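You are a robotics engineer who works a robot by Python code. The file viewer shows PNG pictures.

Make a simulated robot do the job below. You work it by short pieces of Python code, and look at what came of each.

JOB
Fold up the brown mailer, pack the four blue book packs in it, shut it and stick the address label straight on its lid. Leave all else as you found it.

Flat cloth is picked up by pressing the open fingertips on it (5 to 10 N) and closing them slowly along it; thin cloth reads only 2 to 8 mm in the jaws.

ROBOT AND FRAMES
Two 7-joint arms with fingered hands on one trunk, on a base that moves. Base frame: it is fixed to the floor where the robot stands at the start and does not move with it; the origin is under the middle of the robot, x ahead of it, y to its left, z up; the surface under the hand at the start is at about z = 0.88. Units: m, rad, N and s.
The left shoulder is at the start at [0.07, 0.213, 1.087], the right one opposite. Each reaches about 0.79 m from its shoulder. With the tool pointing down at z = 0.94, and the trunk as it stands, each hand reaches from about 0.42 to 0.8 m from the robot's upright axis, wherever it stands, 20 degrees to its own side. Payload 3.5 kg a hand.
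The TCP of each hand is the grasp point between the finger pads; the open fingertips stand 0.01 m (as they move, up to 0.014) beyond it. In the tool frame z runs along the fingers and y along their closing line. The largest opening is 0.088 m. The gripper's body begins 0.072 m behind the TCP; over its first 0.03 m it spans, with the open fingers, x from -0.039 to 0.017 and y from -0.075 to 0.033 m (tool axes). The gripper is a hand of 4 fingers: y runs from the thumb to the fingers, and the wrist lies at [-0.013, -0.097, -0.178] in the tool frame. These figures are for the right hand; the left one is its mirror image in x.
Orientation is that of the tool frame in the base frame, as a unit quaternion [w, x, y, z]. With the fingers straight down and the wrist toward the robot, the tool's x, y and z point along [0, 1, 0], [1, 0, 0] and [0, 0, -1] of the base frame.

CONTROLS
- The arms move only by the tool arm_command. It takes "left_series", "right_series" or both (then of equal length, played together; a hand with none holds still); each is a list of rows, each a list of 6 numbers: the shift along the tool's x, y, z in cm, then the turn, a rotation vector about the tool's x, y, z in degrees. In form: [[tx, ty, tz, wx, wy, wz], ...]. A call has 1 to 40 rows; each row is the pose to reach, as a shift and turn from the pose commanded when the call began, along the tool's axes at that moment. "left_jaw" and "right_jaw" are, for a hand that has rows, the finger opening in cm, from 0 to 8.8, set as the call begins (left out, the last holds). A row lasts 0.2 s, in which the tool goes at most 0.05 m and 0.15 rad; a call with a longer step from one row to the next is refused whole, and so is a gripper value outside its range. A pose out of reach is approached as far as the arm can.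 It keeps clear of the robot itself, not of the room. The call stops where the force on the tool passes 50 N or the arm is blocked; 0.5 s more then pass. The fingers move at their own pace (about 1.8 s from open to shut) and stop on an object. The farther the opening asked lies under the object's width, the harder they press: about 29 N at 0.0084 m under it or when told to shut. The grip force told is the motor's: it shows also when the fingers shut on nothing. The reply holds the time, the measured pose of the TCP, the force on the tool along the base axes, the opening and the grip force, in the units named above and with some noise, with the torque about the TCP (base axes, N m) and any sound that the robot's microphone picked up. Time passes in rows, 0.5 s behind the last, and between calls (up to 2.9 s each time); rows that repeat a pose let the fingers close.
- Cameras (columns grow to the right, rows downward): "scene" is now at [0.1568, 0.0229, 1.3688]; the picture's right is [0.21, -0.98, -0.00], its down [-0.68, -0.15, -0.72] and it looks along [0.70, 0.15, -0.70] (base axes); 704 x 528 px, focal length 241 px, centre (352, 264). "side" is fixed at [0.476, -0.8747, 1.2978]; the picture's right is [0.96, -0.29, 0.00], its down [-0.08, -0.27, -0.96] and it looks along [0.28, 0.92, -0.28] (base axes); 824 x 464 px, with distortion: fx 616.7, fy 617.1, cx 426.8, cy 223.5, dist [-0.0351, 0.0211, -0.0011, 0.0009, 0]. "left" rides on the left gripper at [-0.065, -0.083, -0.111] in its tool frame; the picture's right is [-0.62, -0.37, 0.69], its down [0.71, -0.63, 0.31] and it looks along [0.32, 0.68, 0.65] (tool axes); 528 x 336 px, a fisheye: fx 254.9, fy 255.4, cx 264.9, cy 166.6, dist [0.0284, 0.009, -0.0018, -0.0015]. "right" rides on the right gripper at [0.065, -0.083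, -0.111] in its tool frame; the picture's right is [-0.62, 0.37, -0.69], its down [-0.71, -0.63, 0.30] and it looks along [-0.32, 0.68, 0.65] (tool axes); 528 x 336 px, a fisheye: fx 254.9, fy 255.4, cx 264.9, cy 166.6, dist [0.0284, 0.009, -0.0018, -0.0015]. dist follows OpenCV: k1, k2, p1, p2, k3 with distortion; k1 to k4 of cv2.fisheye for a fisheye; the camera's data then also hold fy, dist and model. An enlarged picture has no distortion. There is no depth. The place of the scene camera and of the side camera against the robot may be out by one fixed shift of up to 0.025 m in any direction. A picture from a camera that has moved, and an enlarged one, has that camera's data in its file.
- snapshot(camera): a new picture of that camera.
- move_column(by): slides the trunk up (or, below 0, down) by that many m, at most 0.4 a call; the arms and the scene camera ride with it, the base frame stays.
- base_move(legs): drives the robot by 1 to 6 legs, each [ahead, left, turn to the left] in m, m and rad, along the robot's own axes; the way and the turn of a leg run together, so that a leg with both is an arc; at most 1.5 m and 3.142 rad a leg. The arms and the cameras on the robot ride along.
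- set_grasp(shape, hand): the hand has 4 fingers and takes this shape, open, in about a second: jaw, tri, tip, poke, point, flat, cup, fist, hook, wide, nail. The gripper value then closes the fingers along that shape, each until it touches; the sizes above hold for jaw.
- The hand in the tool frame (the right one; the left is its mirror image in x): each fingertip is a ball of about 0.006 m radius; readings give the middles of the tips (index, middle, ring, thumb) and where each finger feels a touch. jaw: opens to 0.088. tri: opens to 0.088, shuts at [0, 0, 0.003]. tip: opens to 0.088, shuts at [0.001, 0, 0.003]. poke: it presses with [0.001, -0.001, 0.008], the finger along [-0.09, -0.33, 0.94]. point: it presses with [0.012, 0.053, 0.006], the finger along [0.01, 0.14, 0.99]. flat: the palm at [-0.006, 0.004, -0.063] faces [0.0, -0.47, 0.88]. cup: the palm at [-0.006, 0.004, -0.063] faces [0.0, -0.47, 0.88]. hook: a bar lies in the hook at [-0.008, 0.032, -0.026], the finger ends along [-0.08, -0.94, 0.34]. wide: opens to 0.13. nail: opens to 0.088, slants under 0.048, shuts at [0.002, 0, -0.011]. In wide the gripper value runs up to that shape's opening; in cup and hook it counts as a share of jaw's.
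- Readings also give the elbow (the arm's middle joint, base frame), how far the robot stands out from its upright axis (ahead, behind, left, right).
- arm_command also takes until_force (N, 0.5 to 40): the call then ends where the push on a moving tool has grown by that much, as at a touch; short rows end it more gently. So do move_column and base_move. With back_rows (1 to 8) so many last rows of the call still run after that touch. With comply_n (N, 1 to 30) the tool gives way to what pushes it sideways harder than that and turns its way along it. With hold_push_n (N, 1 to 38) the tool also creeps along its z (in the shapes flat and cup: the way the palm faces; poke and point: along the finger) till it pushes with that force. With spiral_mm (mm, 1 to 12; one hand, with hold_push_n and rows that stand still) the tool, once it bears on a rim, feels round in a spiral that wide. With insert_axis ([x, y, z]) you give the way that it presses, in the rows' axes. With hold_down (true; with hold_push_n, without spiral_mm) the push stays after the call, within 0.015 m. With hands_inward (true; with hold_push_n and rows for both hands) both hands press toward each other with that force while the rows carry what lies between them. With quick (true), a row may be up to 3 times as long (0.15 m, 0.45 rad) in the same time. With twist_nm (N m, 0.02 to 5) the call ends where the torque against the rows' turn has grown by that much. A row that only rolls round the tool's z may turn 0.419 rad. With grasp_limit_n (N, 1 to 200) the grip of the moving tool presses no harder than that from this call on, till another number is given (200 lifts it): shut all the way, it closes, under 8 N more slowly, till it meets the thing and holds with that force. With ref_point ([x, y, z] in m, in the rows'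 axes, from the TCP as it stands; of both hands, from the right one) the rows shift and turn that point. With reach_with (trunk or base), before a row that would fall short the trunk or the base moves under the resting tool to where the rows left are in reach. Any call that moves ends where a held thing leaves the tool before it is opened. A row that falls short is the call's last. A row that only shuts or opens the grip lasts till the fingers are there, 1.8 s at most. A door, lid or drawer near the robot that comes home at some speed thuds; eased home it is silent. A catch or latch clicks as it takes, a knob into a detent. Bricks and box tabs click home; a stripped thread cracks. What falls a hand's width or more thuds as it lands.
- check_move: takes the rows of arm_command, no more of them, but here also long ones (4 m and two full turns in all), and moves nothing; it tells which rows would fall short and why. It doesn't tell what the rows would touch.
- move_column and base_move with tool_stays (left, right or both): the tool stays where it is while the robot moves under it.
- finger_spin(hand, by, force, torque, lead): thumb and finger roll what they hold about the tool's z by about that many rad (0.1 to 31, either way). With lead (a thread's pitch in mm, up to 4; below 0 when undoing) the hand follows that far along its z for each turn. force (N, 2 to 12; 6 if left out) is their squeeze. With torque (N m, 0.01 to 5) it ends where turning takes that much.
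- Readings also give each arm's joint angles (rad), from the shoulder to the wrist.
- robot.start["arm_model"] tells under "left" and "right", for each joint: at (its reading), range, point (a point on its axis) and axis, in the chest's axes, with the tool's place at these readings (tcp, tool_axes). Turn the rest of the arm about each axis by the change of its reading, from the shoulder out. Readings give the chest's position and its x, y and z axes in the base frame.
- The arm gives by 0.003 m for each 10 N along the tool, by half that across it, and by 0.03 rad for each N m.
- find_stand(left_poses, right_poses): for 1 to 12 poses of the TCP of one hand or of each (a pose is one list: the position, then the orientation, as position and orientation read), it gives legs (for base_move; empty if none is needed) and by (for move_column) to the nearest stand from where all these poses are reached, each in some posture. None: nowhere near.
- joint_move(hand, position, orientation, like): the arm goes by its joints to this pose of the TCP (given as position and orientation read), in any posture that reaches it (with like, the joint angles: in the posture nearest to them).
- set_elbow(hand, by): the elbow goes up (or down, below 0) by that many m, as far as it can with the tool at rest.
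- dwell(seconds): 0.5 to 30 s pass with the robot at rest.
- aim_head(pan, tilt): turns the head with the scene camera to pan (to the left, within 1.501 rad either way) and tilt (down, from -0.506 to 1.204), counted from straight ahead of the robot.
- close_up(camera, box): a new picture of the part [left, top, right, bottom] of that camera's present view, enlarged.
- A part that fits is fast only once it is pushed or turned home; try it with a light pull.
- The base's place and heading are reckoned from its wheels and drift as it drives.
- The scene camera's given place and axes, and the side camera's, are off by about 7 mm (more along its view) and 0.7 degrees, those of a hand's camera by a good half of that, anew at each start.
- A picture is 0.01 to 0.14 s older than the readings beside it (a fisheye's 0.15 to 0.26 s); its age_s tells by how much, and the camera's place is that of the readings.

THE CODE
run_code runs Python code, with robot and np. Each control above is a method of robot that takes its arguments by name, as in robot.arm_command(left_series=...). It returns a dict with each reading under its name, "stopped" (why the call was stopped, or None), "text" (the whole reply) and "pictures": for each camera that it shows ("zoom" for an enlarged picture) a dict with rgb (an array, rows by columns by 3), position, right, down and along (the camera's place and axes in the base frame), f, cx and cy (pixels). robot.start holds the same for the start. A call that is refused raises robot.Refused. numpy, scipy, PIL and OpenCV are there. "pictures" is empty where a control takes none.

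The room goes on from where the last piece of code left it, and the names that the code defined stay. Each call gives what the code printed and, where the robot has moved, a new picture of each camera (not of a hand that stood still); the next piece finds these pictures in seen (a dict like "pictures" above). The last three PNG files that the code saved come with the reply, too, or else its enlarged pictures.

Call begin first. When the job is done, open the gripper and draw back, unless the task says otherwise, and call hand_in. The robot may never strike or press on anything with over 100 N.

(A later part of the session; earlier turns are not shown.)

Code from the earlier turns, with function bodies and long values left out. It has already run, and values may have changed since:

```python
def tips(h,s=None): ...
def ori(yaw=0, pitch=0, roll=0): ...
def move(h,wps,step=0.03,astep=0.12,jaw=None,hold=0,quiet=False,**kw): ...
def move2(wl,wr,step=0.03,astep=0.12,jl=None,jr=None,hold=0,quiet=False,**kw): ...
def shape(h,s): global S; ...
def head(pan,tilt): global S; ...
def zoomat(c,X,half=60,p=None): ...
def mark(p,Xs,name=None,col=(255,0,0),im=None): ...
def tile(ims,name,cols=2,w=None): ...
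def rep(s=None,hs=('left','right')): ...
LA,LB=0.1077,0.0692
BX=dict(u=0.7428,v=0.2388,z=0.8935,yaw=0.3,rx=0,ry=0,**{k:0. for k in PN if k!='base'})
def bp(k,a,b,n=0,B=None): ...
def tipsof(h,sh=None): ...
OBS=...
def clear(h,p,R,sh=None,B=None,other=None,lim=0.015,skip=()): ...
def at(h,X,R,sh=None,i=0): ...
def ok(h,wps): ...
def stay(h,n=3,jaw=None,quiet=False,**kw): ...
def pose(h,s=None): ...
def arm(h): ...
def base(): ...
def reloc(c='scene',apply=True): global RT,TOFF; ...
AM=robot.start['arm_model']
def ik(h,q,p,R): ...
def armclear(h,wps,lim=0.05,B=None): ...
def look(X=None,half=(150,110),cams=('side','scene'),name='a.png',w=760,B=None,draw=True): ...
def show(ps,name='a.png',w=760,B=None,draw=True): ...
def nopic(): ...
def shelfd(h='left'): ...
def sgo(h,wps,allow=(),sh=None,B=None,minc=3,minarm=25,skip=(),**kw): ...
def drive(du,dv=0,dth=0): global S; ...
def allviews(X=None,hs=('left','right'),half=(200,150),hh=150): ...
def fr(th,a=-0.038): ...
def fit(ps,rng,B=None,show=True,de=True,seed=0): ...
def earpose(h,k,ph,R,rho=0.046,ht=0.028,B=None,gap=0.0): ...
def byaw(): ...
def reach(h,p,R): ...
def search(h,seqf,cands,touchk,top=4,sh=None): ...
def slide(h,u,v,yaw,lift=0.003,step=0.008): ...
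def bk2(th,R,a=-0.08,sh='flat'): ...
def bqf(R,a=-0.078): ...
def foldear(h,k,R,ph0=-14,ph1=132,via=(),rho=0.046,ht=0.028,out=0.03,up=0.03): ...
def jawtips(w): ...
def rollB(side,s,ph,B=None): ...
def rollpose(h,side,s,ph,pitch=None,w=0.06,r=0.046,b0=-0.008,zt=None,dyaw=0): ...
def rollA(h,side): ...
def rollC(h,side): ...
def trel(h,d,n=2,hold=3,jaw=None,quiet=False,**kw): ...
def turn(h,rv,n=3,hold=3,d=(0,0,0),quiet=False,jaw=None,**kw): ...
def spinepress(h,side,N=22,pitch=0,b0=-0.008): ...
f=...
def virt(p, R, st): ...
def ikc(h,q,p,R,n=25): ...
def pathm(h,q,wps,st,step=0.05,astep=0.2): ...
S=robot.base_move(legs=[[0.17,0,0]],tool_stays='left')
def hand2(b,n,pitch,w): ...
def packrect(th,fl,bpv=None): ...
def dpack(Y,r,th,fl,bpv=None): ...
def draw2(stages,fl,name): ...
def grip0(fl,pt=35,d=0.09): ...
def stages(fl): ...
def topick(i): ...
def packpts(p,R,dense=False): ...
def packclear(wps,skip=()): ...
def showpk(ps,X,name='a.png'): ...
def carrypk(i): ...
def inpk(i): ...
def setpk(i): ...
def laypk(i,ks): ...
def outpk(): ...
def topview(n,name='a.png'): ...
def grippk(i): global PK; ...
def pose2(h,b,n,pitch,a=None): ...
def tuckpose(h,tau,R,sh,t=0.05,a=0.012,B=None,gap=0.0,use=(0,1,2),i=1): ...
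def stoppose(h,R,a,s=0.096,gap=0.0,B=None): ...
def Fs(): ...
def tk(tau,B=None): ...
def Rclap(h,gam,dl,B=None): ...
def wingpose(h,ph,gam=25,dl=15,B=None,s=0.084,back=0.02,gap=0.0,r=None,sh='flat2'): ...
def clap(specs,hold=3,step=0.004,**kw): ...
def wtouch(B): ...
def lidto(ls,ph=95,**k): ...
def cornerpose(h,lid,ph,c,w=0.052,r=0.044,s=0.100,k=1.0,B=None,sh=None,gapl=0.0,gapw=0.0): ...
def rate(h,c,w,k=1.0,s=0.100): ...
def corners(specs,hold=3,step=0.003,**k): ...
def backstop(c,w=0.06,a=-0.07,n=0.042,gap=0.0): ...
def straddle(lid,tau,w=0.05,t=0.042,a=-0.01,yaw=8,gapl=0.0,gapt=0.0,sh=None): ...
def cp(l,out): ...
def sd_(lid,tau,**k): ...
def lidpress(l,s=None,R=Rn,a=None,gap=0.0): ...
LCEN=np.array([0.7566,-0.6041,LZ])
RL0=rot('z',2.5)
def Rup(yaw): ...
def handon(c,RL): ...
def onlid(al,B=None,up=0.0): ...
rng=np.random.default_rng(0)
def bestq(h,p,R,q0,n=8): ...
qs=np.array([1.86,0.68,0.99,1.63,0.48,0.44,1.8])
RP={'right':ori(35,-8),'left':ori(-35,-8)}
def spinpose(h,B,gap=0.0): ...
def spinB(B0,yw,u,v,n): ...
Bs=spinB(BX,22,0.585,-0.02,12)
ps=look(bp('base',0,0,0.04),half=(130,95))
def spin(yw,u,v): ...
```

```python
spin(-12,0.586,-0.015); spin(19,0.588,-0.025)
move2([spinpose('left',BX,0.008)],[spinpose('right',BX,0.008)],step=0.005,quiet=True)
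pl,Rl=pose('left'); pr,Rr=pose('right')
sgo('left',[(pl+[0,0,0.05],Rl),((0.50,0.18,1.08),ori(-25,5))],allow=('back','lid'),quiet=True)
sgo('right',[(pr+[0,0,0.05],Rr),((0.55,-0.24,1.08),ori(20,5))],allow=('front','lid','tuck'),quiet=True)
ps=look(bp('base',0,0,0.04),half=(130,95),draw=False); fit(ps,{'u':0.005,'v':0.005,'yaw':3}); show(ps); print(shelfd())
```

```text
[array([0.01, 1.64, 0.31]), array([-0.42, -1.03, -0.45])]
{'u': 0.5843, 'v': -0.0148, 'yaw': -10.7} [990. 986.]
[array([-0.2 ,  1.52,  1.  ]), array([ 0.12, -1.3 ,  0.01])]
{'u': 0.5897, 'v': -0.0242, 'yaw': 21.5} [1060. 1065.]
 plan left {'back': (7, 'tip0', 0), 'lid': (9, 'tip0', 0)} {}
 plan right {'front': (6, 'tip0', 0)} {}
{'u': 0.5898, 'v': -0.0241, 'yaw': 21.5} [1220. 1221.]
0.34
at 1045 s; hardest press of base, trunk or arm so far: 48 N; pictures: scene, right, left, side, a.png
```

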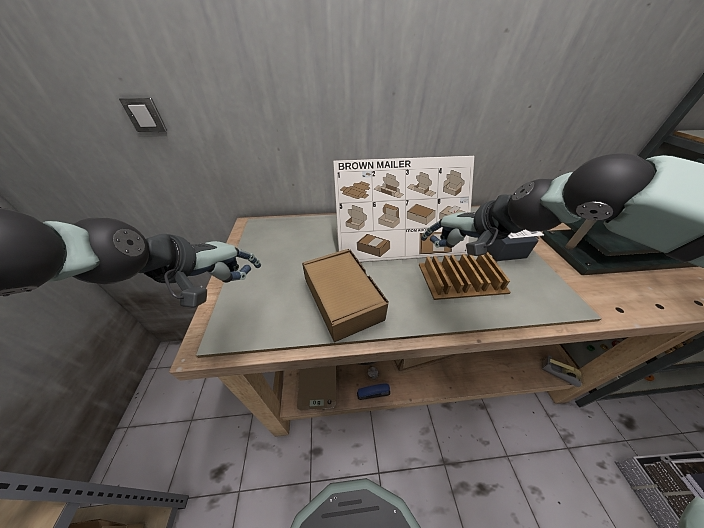

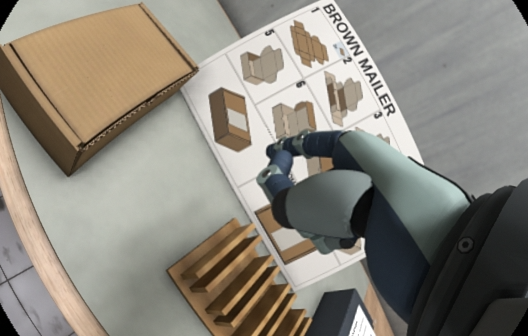

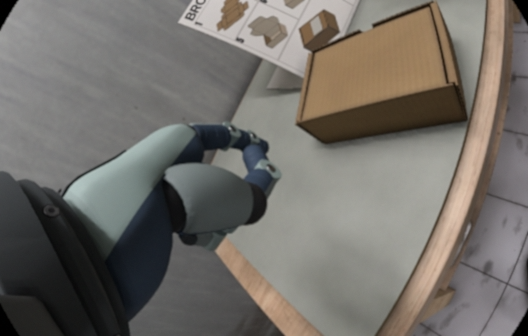

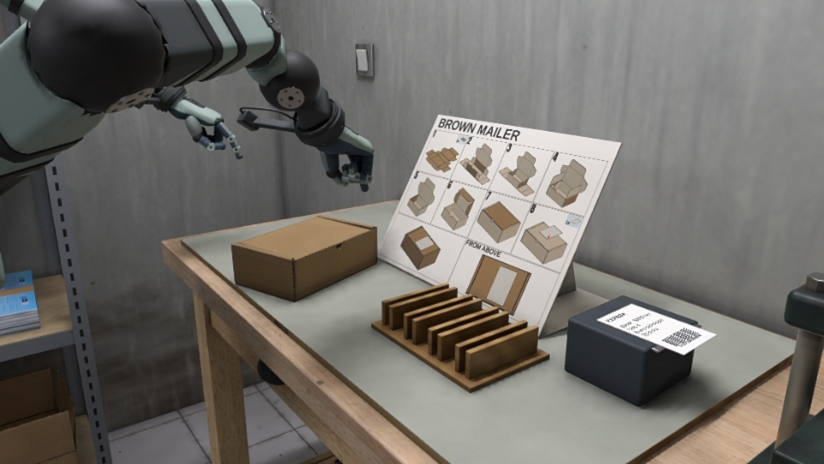

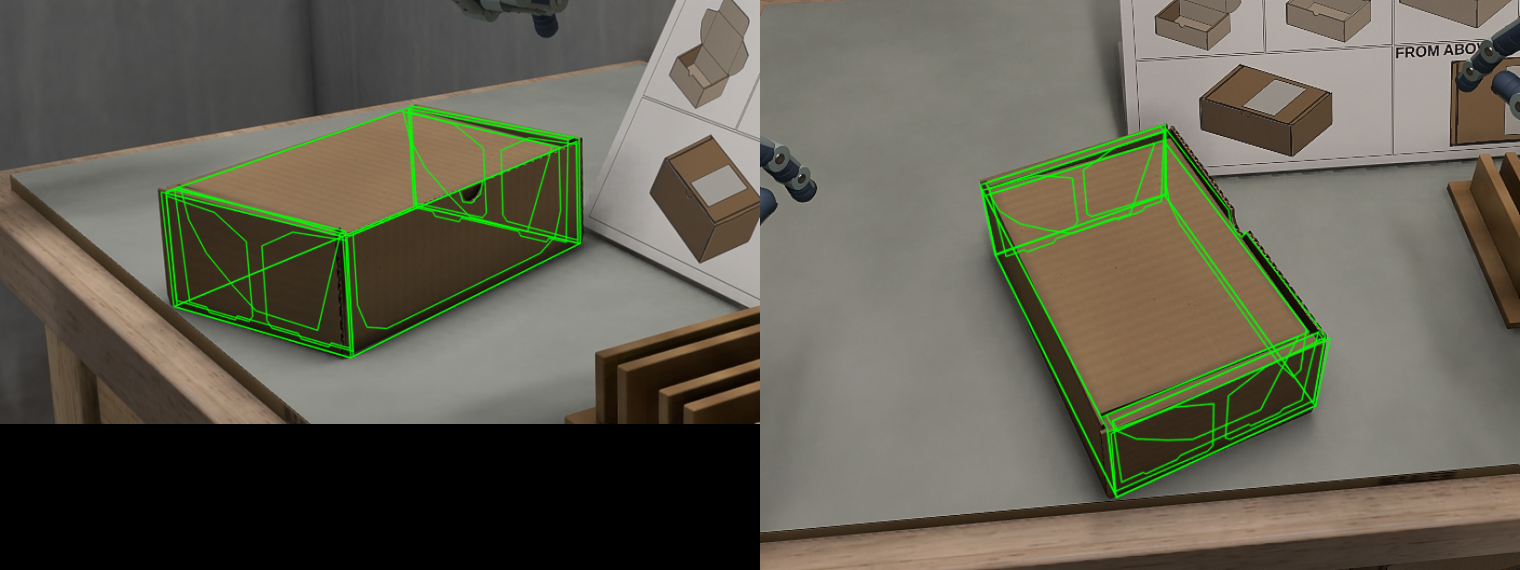

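```python
shape('right','tri'); print(tipsof('right'))
stay('right',9,jaw=0.0,grasp_limit_n=8); print(tipsof('right'))
B90=dict(BX,yaw=-90)
Rm=Rclap('right',25,25,B90)
pp,Rp_=handon(*onlid(33))
w=[((0.57,-0.22,1.10),ori(20,20)),((0.58,-0.18,1.10),Rm),(pp+[0,-0.03,0.06],Rp_),(pp+[0,0,0.02],Rp_)]
print(clear('right',pp,Rp_,lim=0.02)[:5])
sgo('right',w,hold=2); arm('right')
ps=allviews(pp,half=(120,85),hs=('right',)); show(ps,draw=False,w=700)
```

```text
[[ 0.008   0.0503  0.002 ]
 [-0.0068  0.0453  0.0031]
 [-0.0215 -0.0071 -0.0464]
 [ 0.0014 -0.047   0.0019]]
t=1050.6 stopped=None
R p=[ 0.5504 -0.2415  1.0821] y=[0.94 0.34 0.09] z=[ 0.09  0.03 -1.  ] F=[ 0.4 -0.6  0.7] w=0.0000 g=8.0 mF=[-0.01 -0.08  0.  ]
   hardest press of base, trunk or arm so far: 48 N | stops so far: 3
[[ 0.0063  0.0011  0.0036]
 [-0.008   0.0008  0.0034]
 [-0.0207 -0.0039 -0.0545]
 [-0.0013 -0.005   0.0018]]
[(15, 'lid', 'f2')]
t=1059.2 stopped=None
R p=[ 0.596  -0.052   1.0401] y=[ 0.2  -0.51 -0.84] z=[ 0.89  0.46 -0.06] F=[0.3 0.4 0.4] w=0.0000 g=7.7 mF=[0.2  0.35 0.29]
   hardest press of base, trunk or arm so far: 48 N | stops so far: 3
right elbow [ 0.344 -0.292  1.259] q [2.018, 0.332, 1.208, 1.965, 1.19, 0.674, 2.409]
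at 1063 s; hardest press of base, trunk or arm so far: 48 N; pictures: scene, right, side, a.png
```

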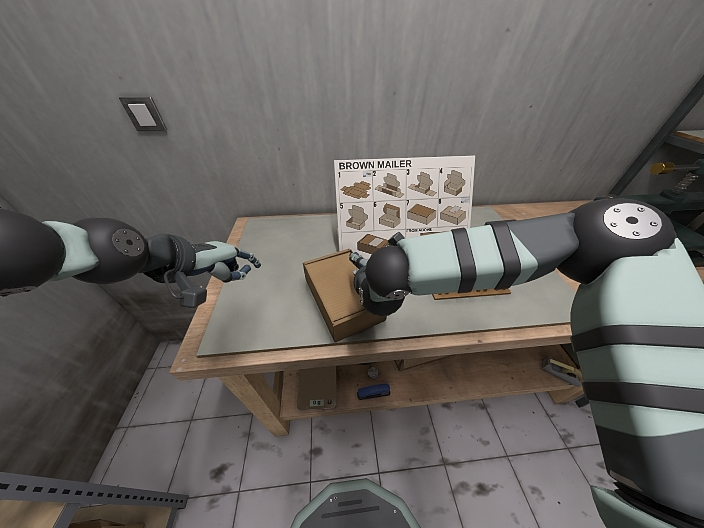

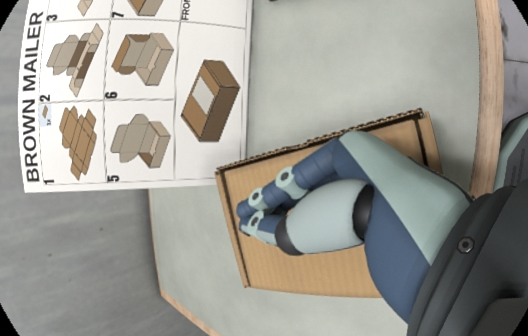

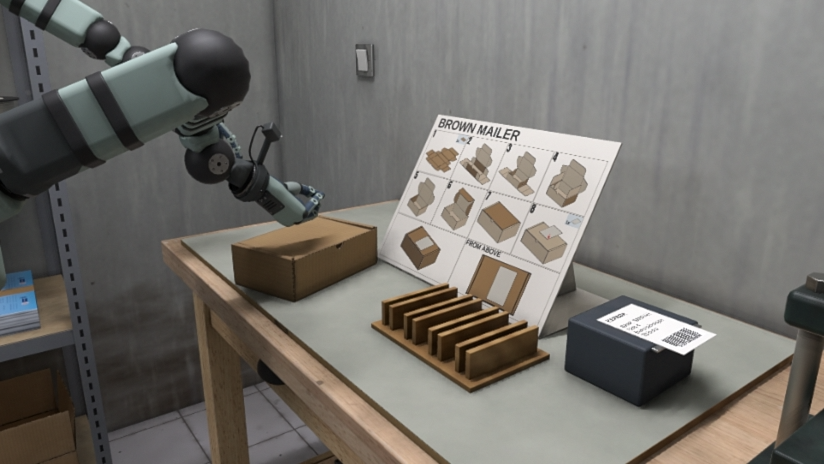

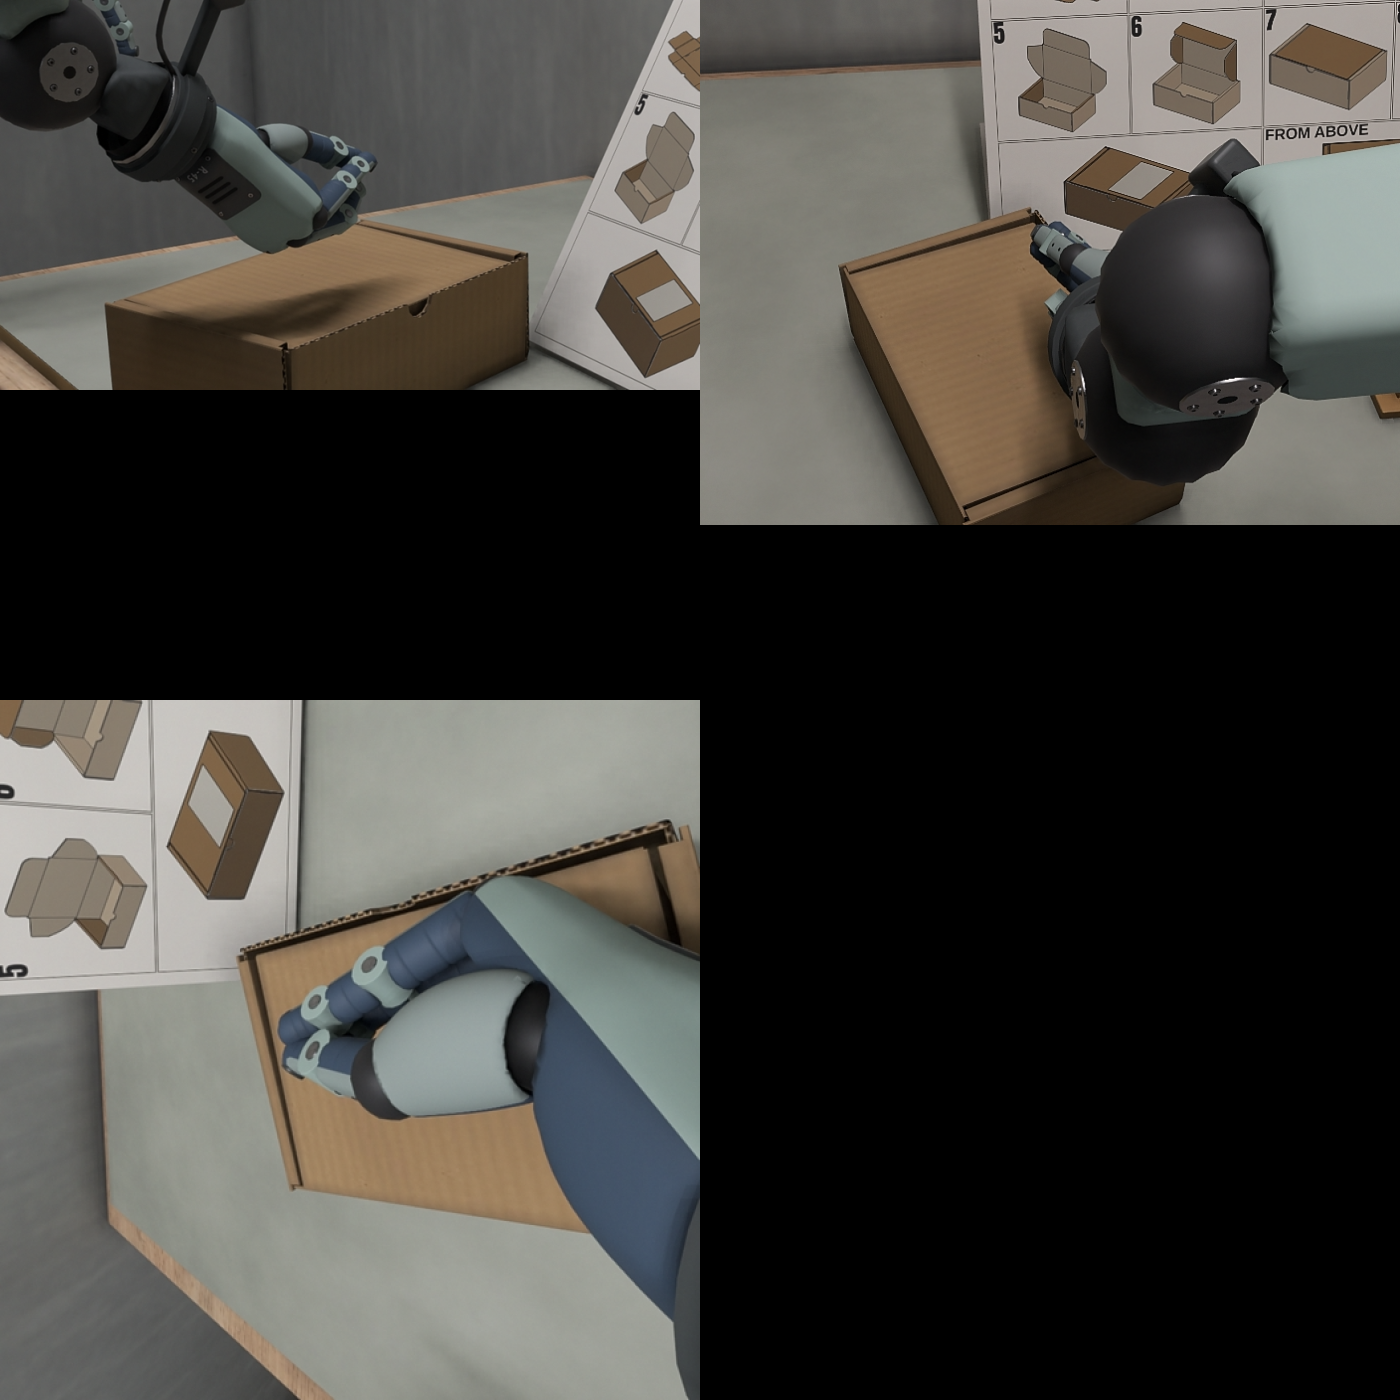

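```python
pp,Rp_=handon(*onlid(24))
sgo('right',[(pp+[0,0,0.018],Rp_)],quiet=True,hold=1)
move('right',[(pp-[0,0,0.012],Rp_)],step=0.0015,until_force=1.5)
print(pose('right')[0]-pp, S['stopped']); arm('right')
trel('right',[0,0,0.03],n=3,hold=1)
```

```text
t=1072.0 stopped=stopped in row 20 (right hand): until_force
R p=[ 0.5995 -0.0606  0.9983] y=[ 0.15 -0.38 -0.91] z=[ 0.89  0.46 -0.05] F=[-0.9  0.4  0. ] w=0.0000 g=7.8
   hardest press of base, trunk or arm so far: 48 N | stops so far: 3
[ 0.0015  0.0005 -0.0097] stopped in row 20 (right hand): the force on the tool changed by as much as was asked; the commanded pose now lies on the row's line, as far along as the tool got
right elbow [ 0.351 -0.322  1.228] q [1.911, 0.433, 1.178, 1.972, 0.981, 0.728, 2.321]
t=1073.3 stopped=None
R p=[ 0.5992 -0.0625  1.0285] y=[ 0.15 -0.38 -0.92] z=[ 0.89  0.46 -0.04] F=[-0.6  0.   0.1] w=0.0000 g=8.1
   hardest press of base, trunk or arm so far: 48 N | stops so far: 3
at 1074 s; hardest press of base, trunk or arm so far: 48 N; pictures: scene, right, side
```

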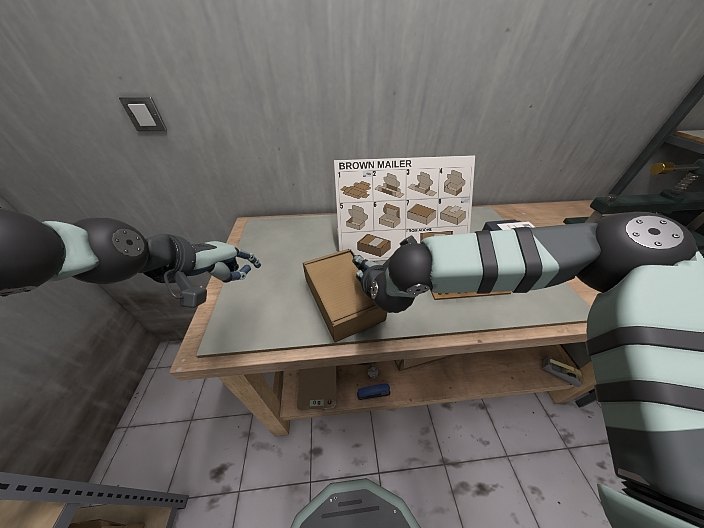

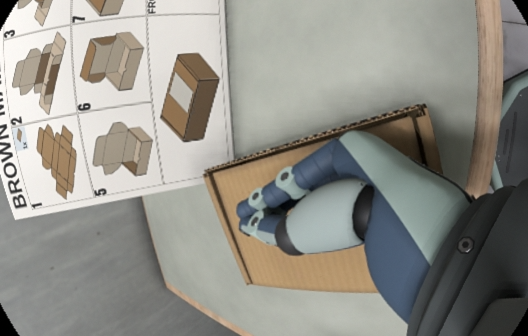

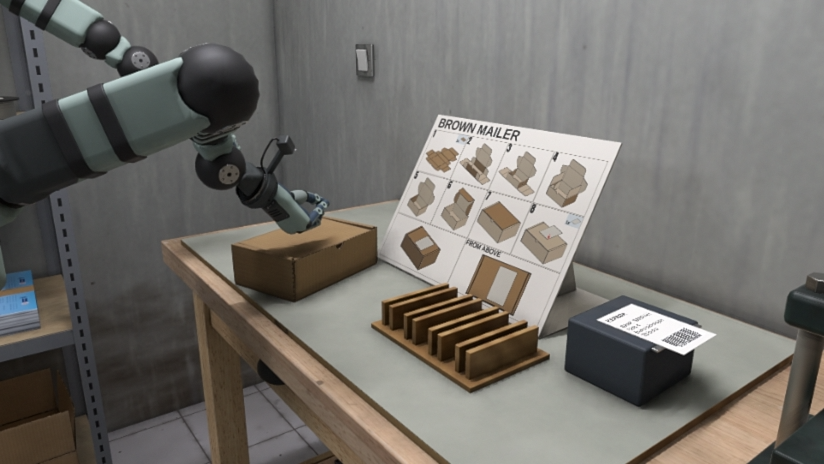

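```python
sgo('right',[((0.56,-0.14,1.07),Rup(20)),((0.53,-0.21,1.06),Rup(12))],jaw=0.03,hold=2,quiet=True); arm('right')
drive(0,-0.42,0); drive(0.05,0,0)
head(0.15,0.6); reloc(); print(base()); rep()
head(-0.25,0.65)
e=zoomat('scene',LCEN,half=42); mark(e,[LCEN+RL0@[x*0.038,y*0.057,0] for x in(-1,1) for y in(-1,1)],'a.png')
```

```text
right elbow [ 0.234 -0.462  1.223] q [2.1, 1.061, 1.288, 2.389, 1.068, 0.518, 2.611]
t=1081.6 stopped=None
   hardest press of base, trunk or arm so far: 48 N | stops so far: 3
t=1083.2 stopped=None
   hardest press of base, trunk or arm so far: 48 N | stops so far: 3
reloc n 78 d [ 0.0013  0.0102 -0.0645] med px 0.13
(array([ 0.0604, -0.414 ]), np.float64(-0.7530974373797289))
t=1084.4 stopped=None
L p=[ 0.5501 -0.2389  1.0787] y=[ 0.9  -0.43  0.09] z=[ 0.08 -0.03 -1.  ] F=[ 0.1  0.3 -0.1] w=0.0807 g=0.1
R p=[ 0.5754 -0.6232  1.0588] y=[-0.    0.01 -1.  ] z=[ 0.98  0.2  -0.  ] F=[ 1.1  0.2 -0.1] w=0.0290 g=0.1
   hardest press of base, trunk or arm so far: 48 N | stops so far: 3
at 1086 s; hardest press of base, trunk or arm so far: 48 N; pictures: scene, right, left, side, a.png
```

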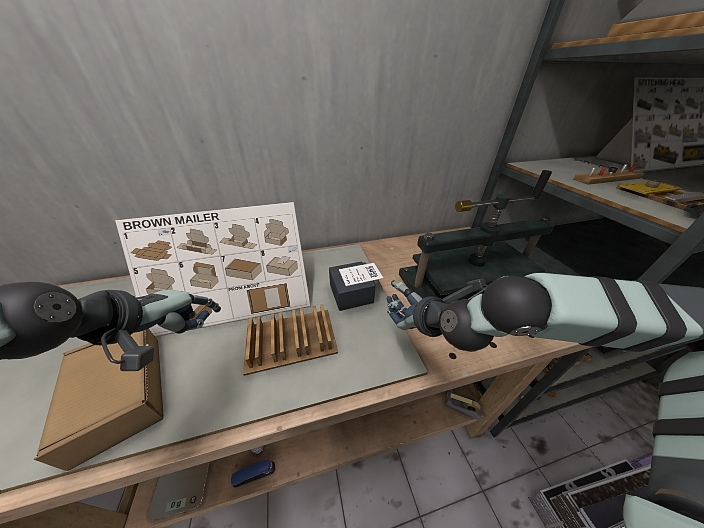

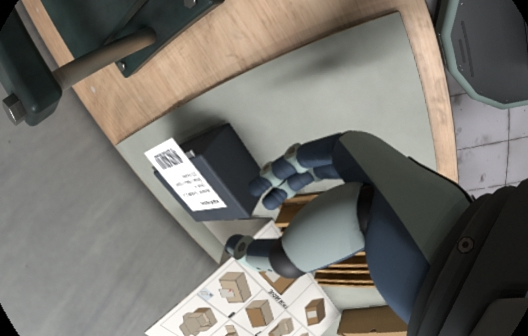

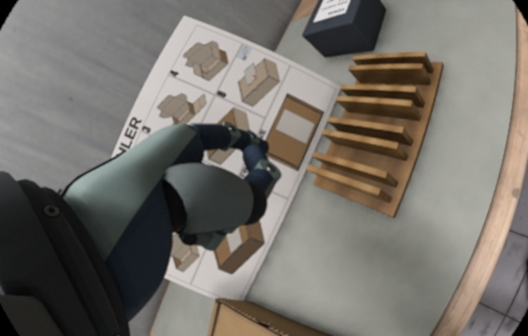

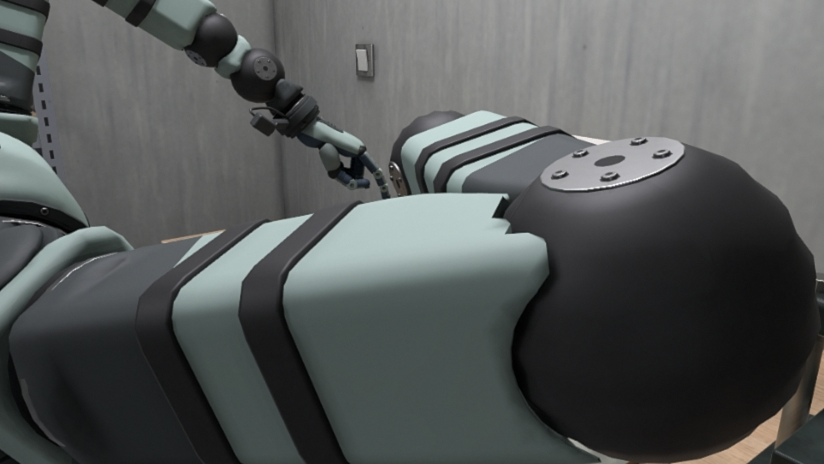

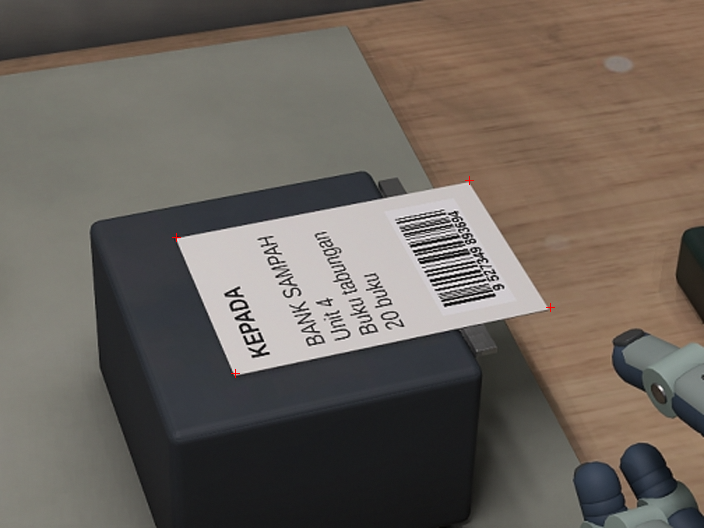

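```python
GP=np.array([-0.022,-0.0475,0]); RH=RL0.T@Rup(10)
def handon(c,RL): R=RL@RH; return c+RL@GP-R@[0,-0.001,0.003],R
pg,Rg=handon(LCEN,RL0); zf=Rg[:,2]
stay('right',4,jaw=0.024,quiet=True)
sgo('right',[(pg-zf*0.07+[0,-0.008,0.02],Rg),(pg-zf*0.04+[0,-0.004,0],Rg)],step=0.02,hold=1,quiet=True)
sgo('right',[(pg-zf*0.012,Rg),(pg,Rg)],step=0.005,hold=3,minc=0); print(pose('right')[0]-pg, tips('right'))
e=zoomat('scene',pg,half=22); f=zoomat('right',pg,half=70); tile([e['rgb'],f['rgb']],'a.png',w=760)
```

```text
plan right {'disp': (-2, 'f2', 5)} {}
Traceback (most recent call last):
  File "code176", line 6, in <module>
    sgo('right',[(pg-zf*0.012,Rg),(pg,Rg)],step=0.005,hold=3,minc=0); print(pose('right')[0]-pg, tips('right'))
    ~~~^^^^^^^^^^^^^^^^^^^^^^^^^^^^^^^^^^^^^^^^^^^^^^^^^^^^^^^^^^^^^
  File "code31", line 13, in sgo
    def sgo(h,wps,allow=(),sh=None,B=None,minc=3,minarm=25,skip=(),**kw): return move(h,safe(h,wps,allow,sh,B,minc,minarm,skip),**kw)
                                                                                        ~~~~^^^^^^^^^^^^^^^^^^^^^^^^^^^^^^^^^^^
  File "code31", line 11, in safe
    if not g or bad or bada: raise RuntimeError('unsafe %s %s %s'%(g,bad,bada))
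                             ^^^^^^^^^^^^^^^^^^^^^^^^^^^^^^^^^^^^^^^^^^^^^^^^^^
RuntimeError: unsafe True {'disp': (-2, 'f2', 5)} {}
at 1090 s; hardest press of base, trunk or arm so far: 48 N; pictures: scene, right, side
```

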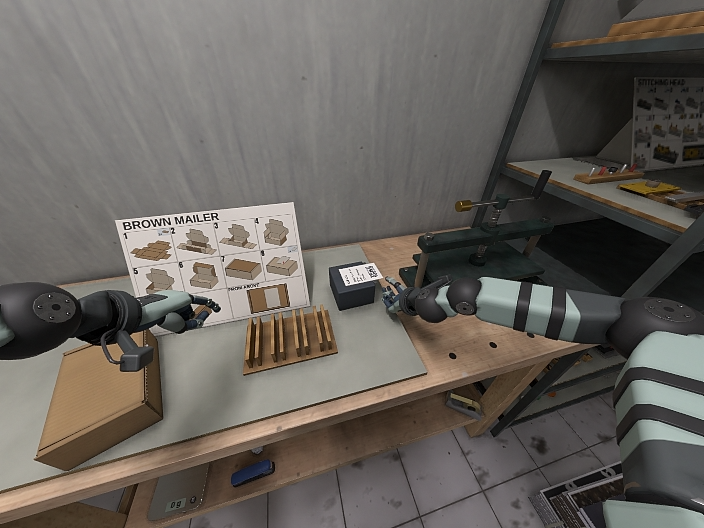

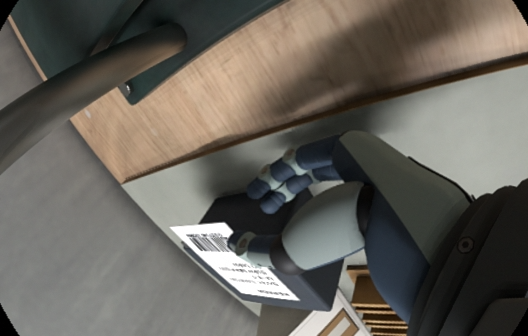

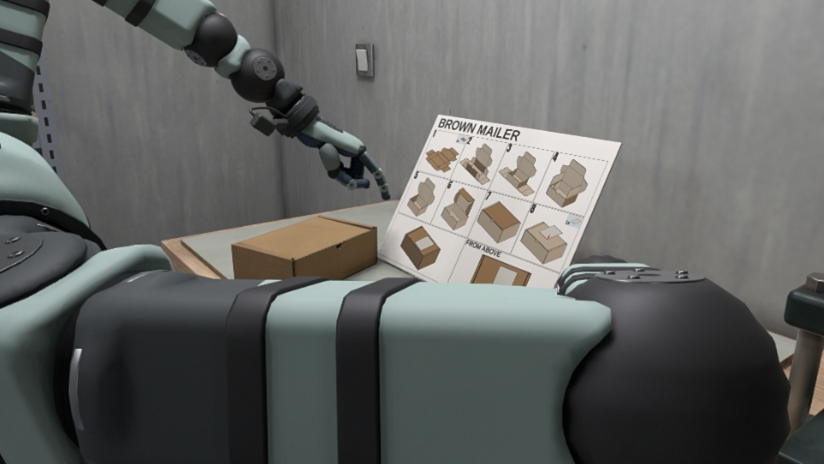

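```python
GP=np.array([-0.024,-0.0475,0]); RH=RL0.T@Rup(19)
pg,Rg=handon(LCEN,RL0); zf=Rg[:,2]
print(clear('right',pg,Rg,lim=0.05)[:8])
sgo('right',[(pg-zf*0.04+[0,-0.002,0],Rg)],step=0.01,astep=0.05,hold=1,quiet=True)
sgo('right',[(pg-zf*0.012,Rg),(pg,Rg)],step=0.005,hold=3,minc=1); print(pose('right')[0]-pg, tips('right'))
e=zoomat('scene',pg,half=22); f=zoomat('right',pg,half=70); tile([e['rgb'],f['rgb']],'a.png',w=760)
```

```text
[(4, 'disp', 'f2'), (8, 'disp', 'tip1'), (21, 'knob', 'cam'), (27, 'mat', 'f1'), (39, 'table', 'f1'), (40, 'post', 'cam'), (50, 'mat', 'tip1')]
 plan right {'disp': (4, 'f2', 4)} {}
t=1093.6 stopped=None
R p=[ 0.7304 -0.652   0.9656] y=[-0.  0. -1.] z=[ 0.95  0.32 -0.  ] F=[ 0.1 -1.7 -1.4] w=0.0245 g=0.1 mF=[-0.37 -0.45  0.22] touch=[None, None, [0.698, -0.633, 0.945], None]
   hardest press of base, trunk or arm so far: 48 N | stops so far: 3
[-0.0015  0.0016 -0.0014] [[ 0.7359 -0.6584  0.9478]
 [ 0.7312 -0.6446  0.9474]
 [ 0.6799 -0.6467  0.9722]
 [ 0.7324 -0.6515  0.9837]]
at 1094 s; hardest press of base, trunk or arm so far: 48 N; pictures: scene, right, side, a.png
```

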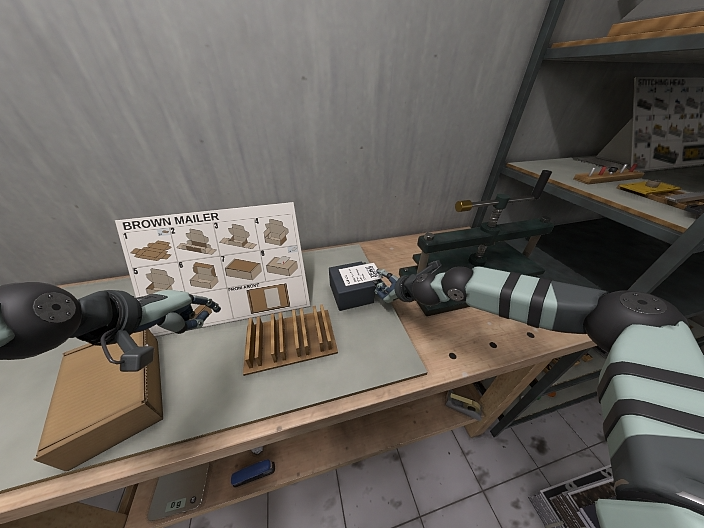

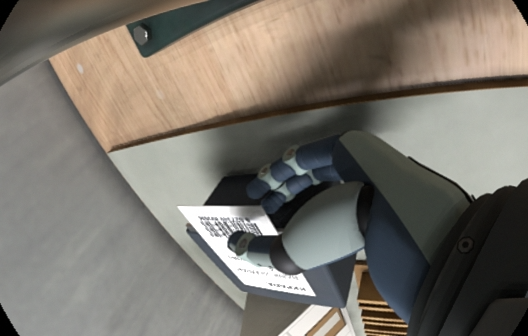

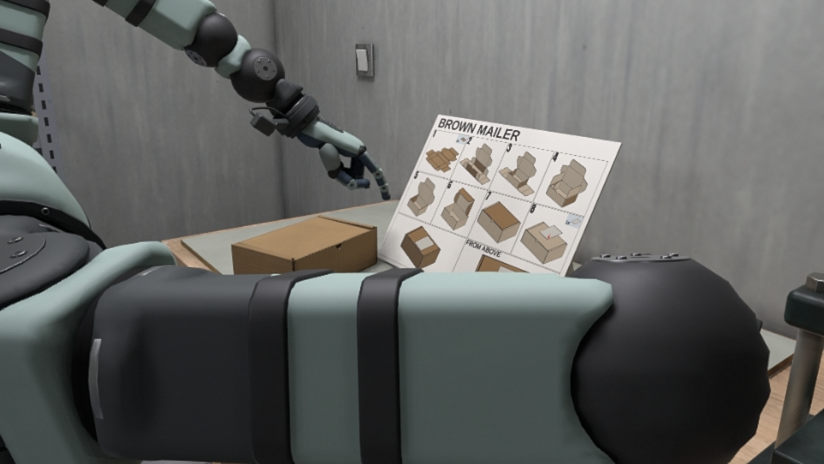

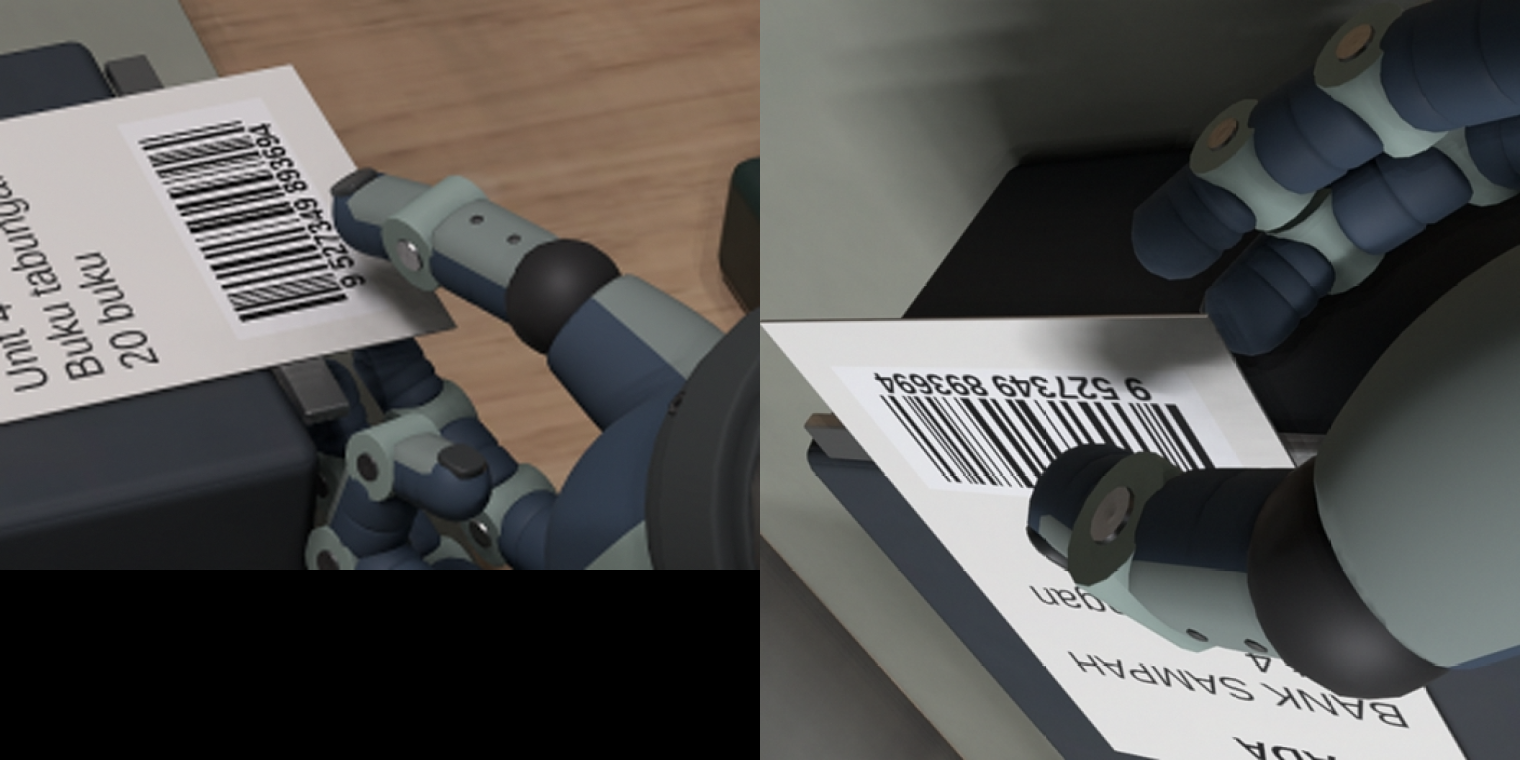

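```python
trel('right',[0,-0.0015,0.002],n=1,hold=3)
stay('right',10,jaw=0.0,grasp_limit_n=7); print(tips('right'))
e=zoomat('scene',LCEN,half=42); f=zoomat('right',LCEN,half=110); tile([e['rgb'],f['rgb']],'a.png',w=760)
```

```text
t=1094.6 stopped=None
R p=[ 0.7311 -0.6535  0.9681] y=[-0.  0. -1.] z=[ 0.95  0.32 -0.  ] F=[ 0.3 -0.4  0.2] w=0.0237 g=0.1 mF=[-0.31 -0.51 -0.61]
   hardest press of base, trunk or arm so far: 48 N | stops so far: 3
t=1097.6 stopped=None
R p=[ 0.731  -0.6535  0.9679] y=[-0.  0. -1.] z=[ 0.95  0.32 -0.  ] F=[-0.3 -0.1 -0.3] w=0.0000 g=7.2 mF=[ 0.25 -0.08 -0.03] touch=[[0.736, -0.66, 0.97], [0.731, -0.647, 0.969], None, [0.734, -0.653, 0.97]]
   hardest press of base, trunk or arm so far: 48 N | stops so far: 3
[[ 0.7362 -0.6598  0.9655]
 [ 0.7313 -0.6454  0.9649]
 [ 0.6722 -0.6512  0.9732]
 [ 0.7338 -0.6528  0.9744]]
at 1098 s; hardest press of base, trunk or arm so far: 48 N; pictures: scene, right, side, a.png
```

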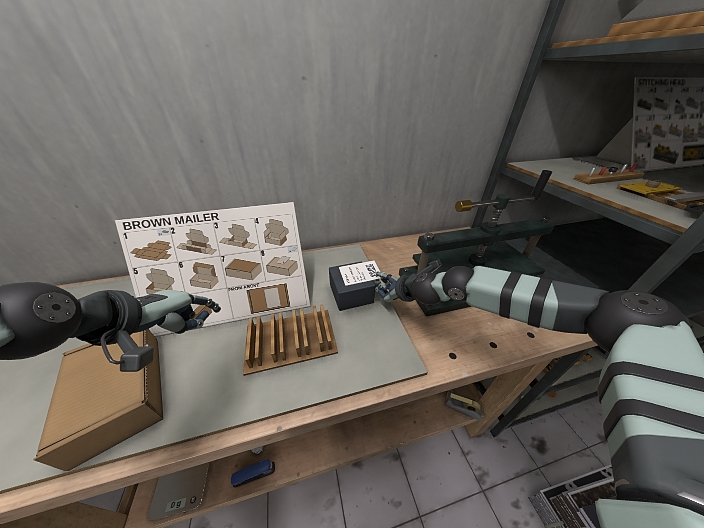

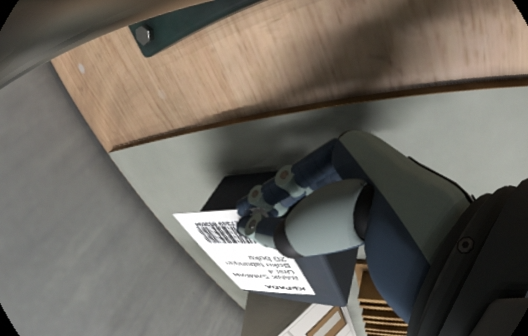

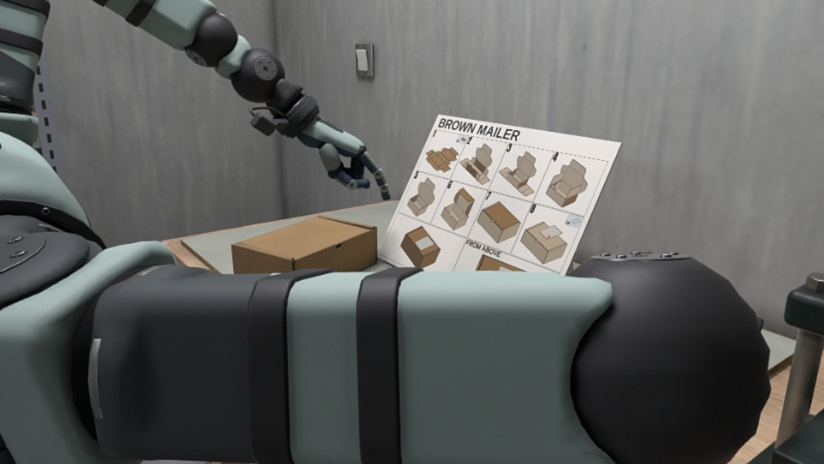

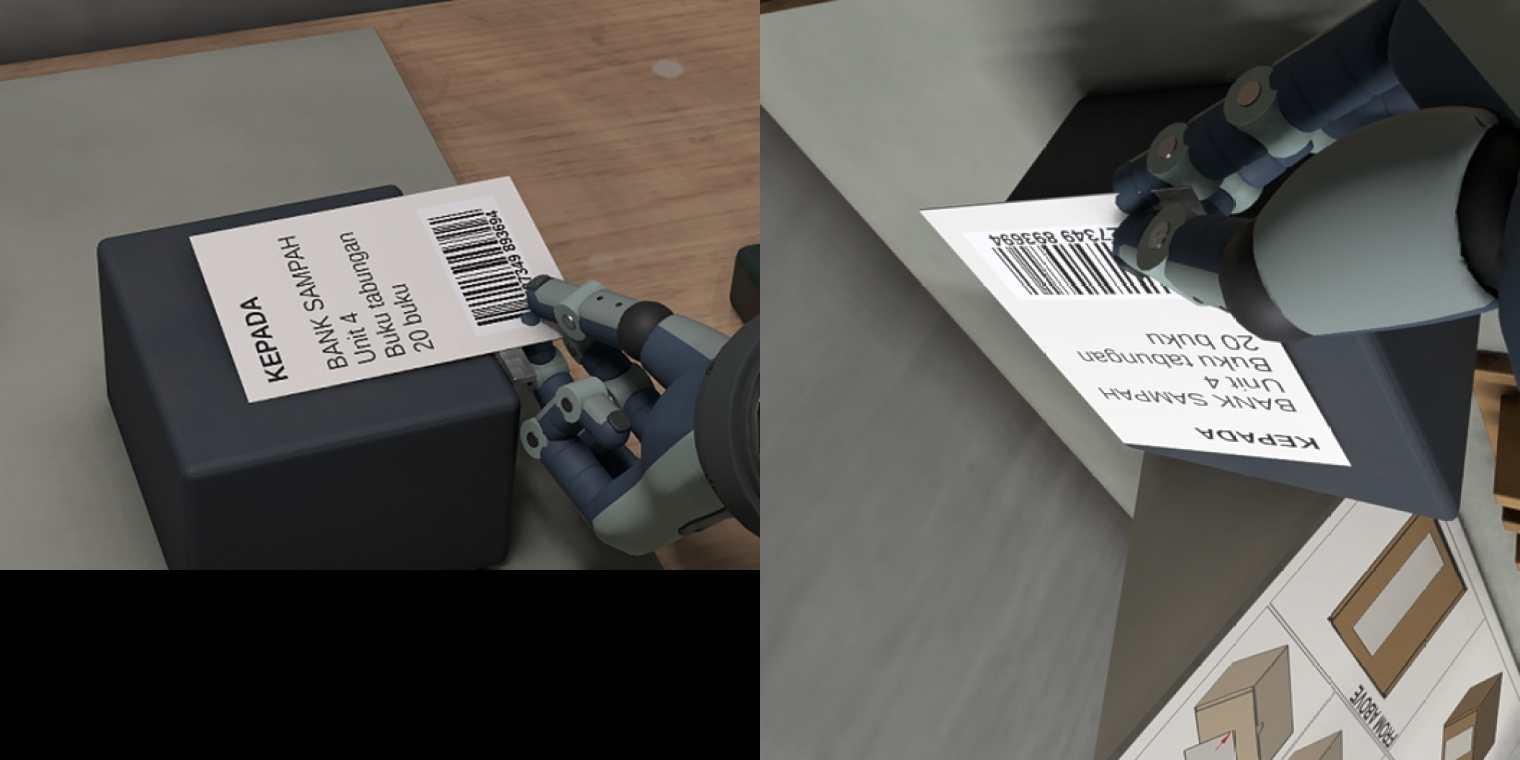

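```python
trel('right',[0,-0.001,0.012],n=4,hold=2)
trel('right',[-0.04,0.01,0.04],n=8,hold=3)
p,R=pose('right'); c_=p+R@(RH.T@(-GP))
e=zoomat('scene',c_,half=48); f=zoomat('right',c_,half=120); tile([e['rgb'],f['rgb']],'a.png',w=760); print(e['rgb'].shape,f['rgb'].shape); arm('right')
```

```text
t=1098.9 stopped=None
R p=[ 0.7306 -0.6536  0.9808] y=[-0.  0. -1.] z=[ 0.95  0.32 -0.  ] F=[-0.8 -0.4  0. ] w=0.0000 g=7.1 mF=[ 0.4  -0.14  0.02] touch=[[0.736, -0.659, 0.984], [0.73, -0.647, 0.982], None, [0.734, -0.654, 0.982]]
   hardest press of base, trunk or arm so far: 48 N | stops so far: 3
t=1101.2 stopped=None
R p=[ 0.6922 -0.6438  1.0198] y=[-0.01 -0.   -1.  ] z=[ 0.94  0.33 -0.01] F=[-0.2 -0.   0.2] w=0.0000 g=6.7 mF=[0.07 0.19 0.14] touch=[[0.698, -0.65, 1.021], [0.692, -0.635, 1.02], None, [0.696, -0.643, 1.022]]
   hardest press of base, trunk or arm so far: 48 N | stops so far: 3
(528, 704, 3) (528, 528, 3)
right elbow [ 0.304 -0.865  1.191] q [1.897, 0.998, 1.211, 1.866, 0.621, 0.297, 1.997]
at 1101 s; hardest press of base, trunk or arm so far: 48 N; pictures: scene, right, side, a.png
```

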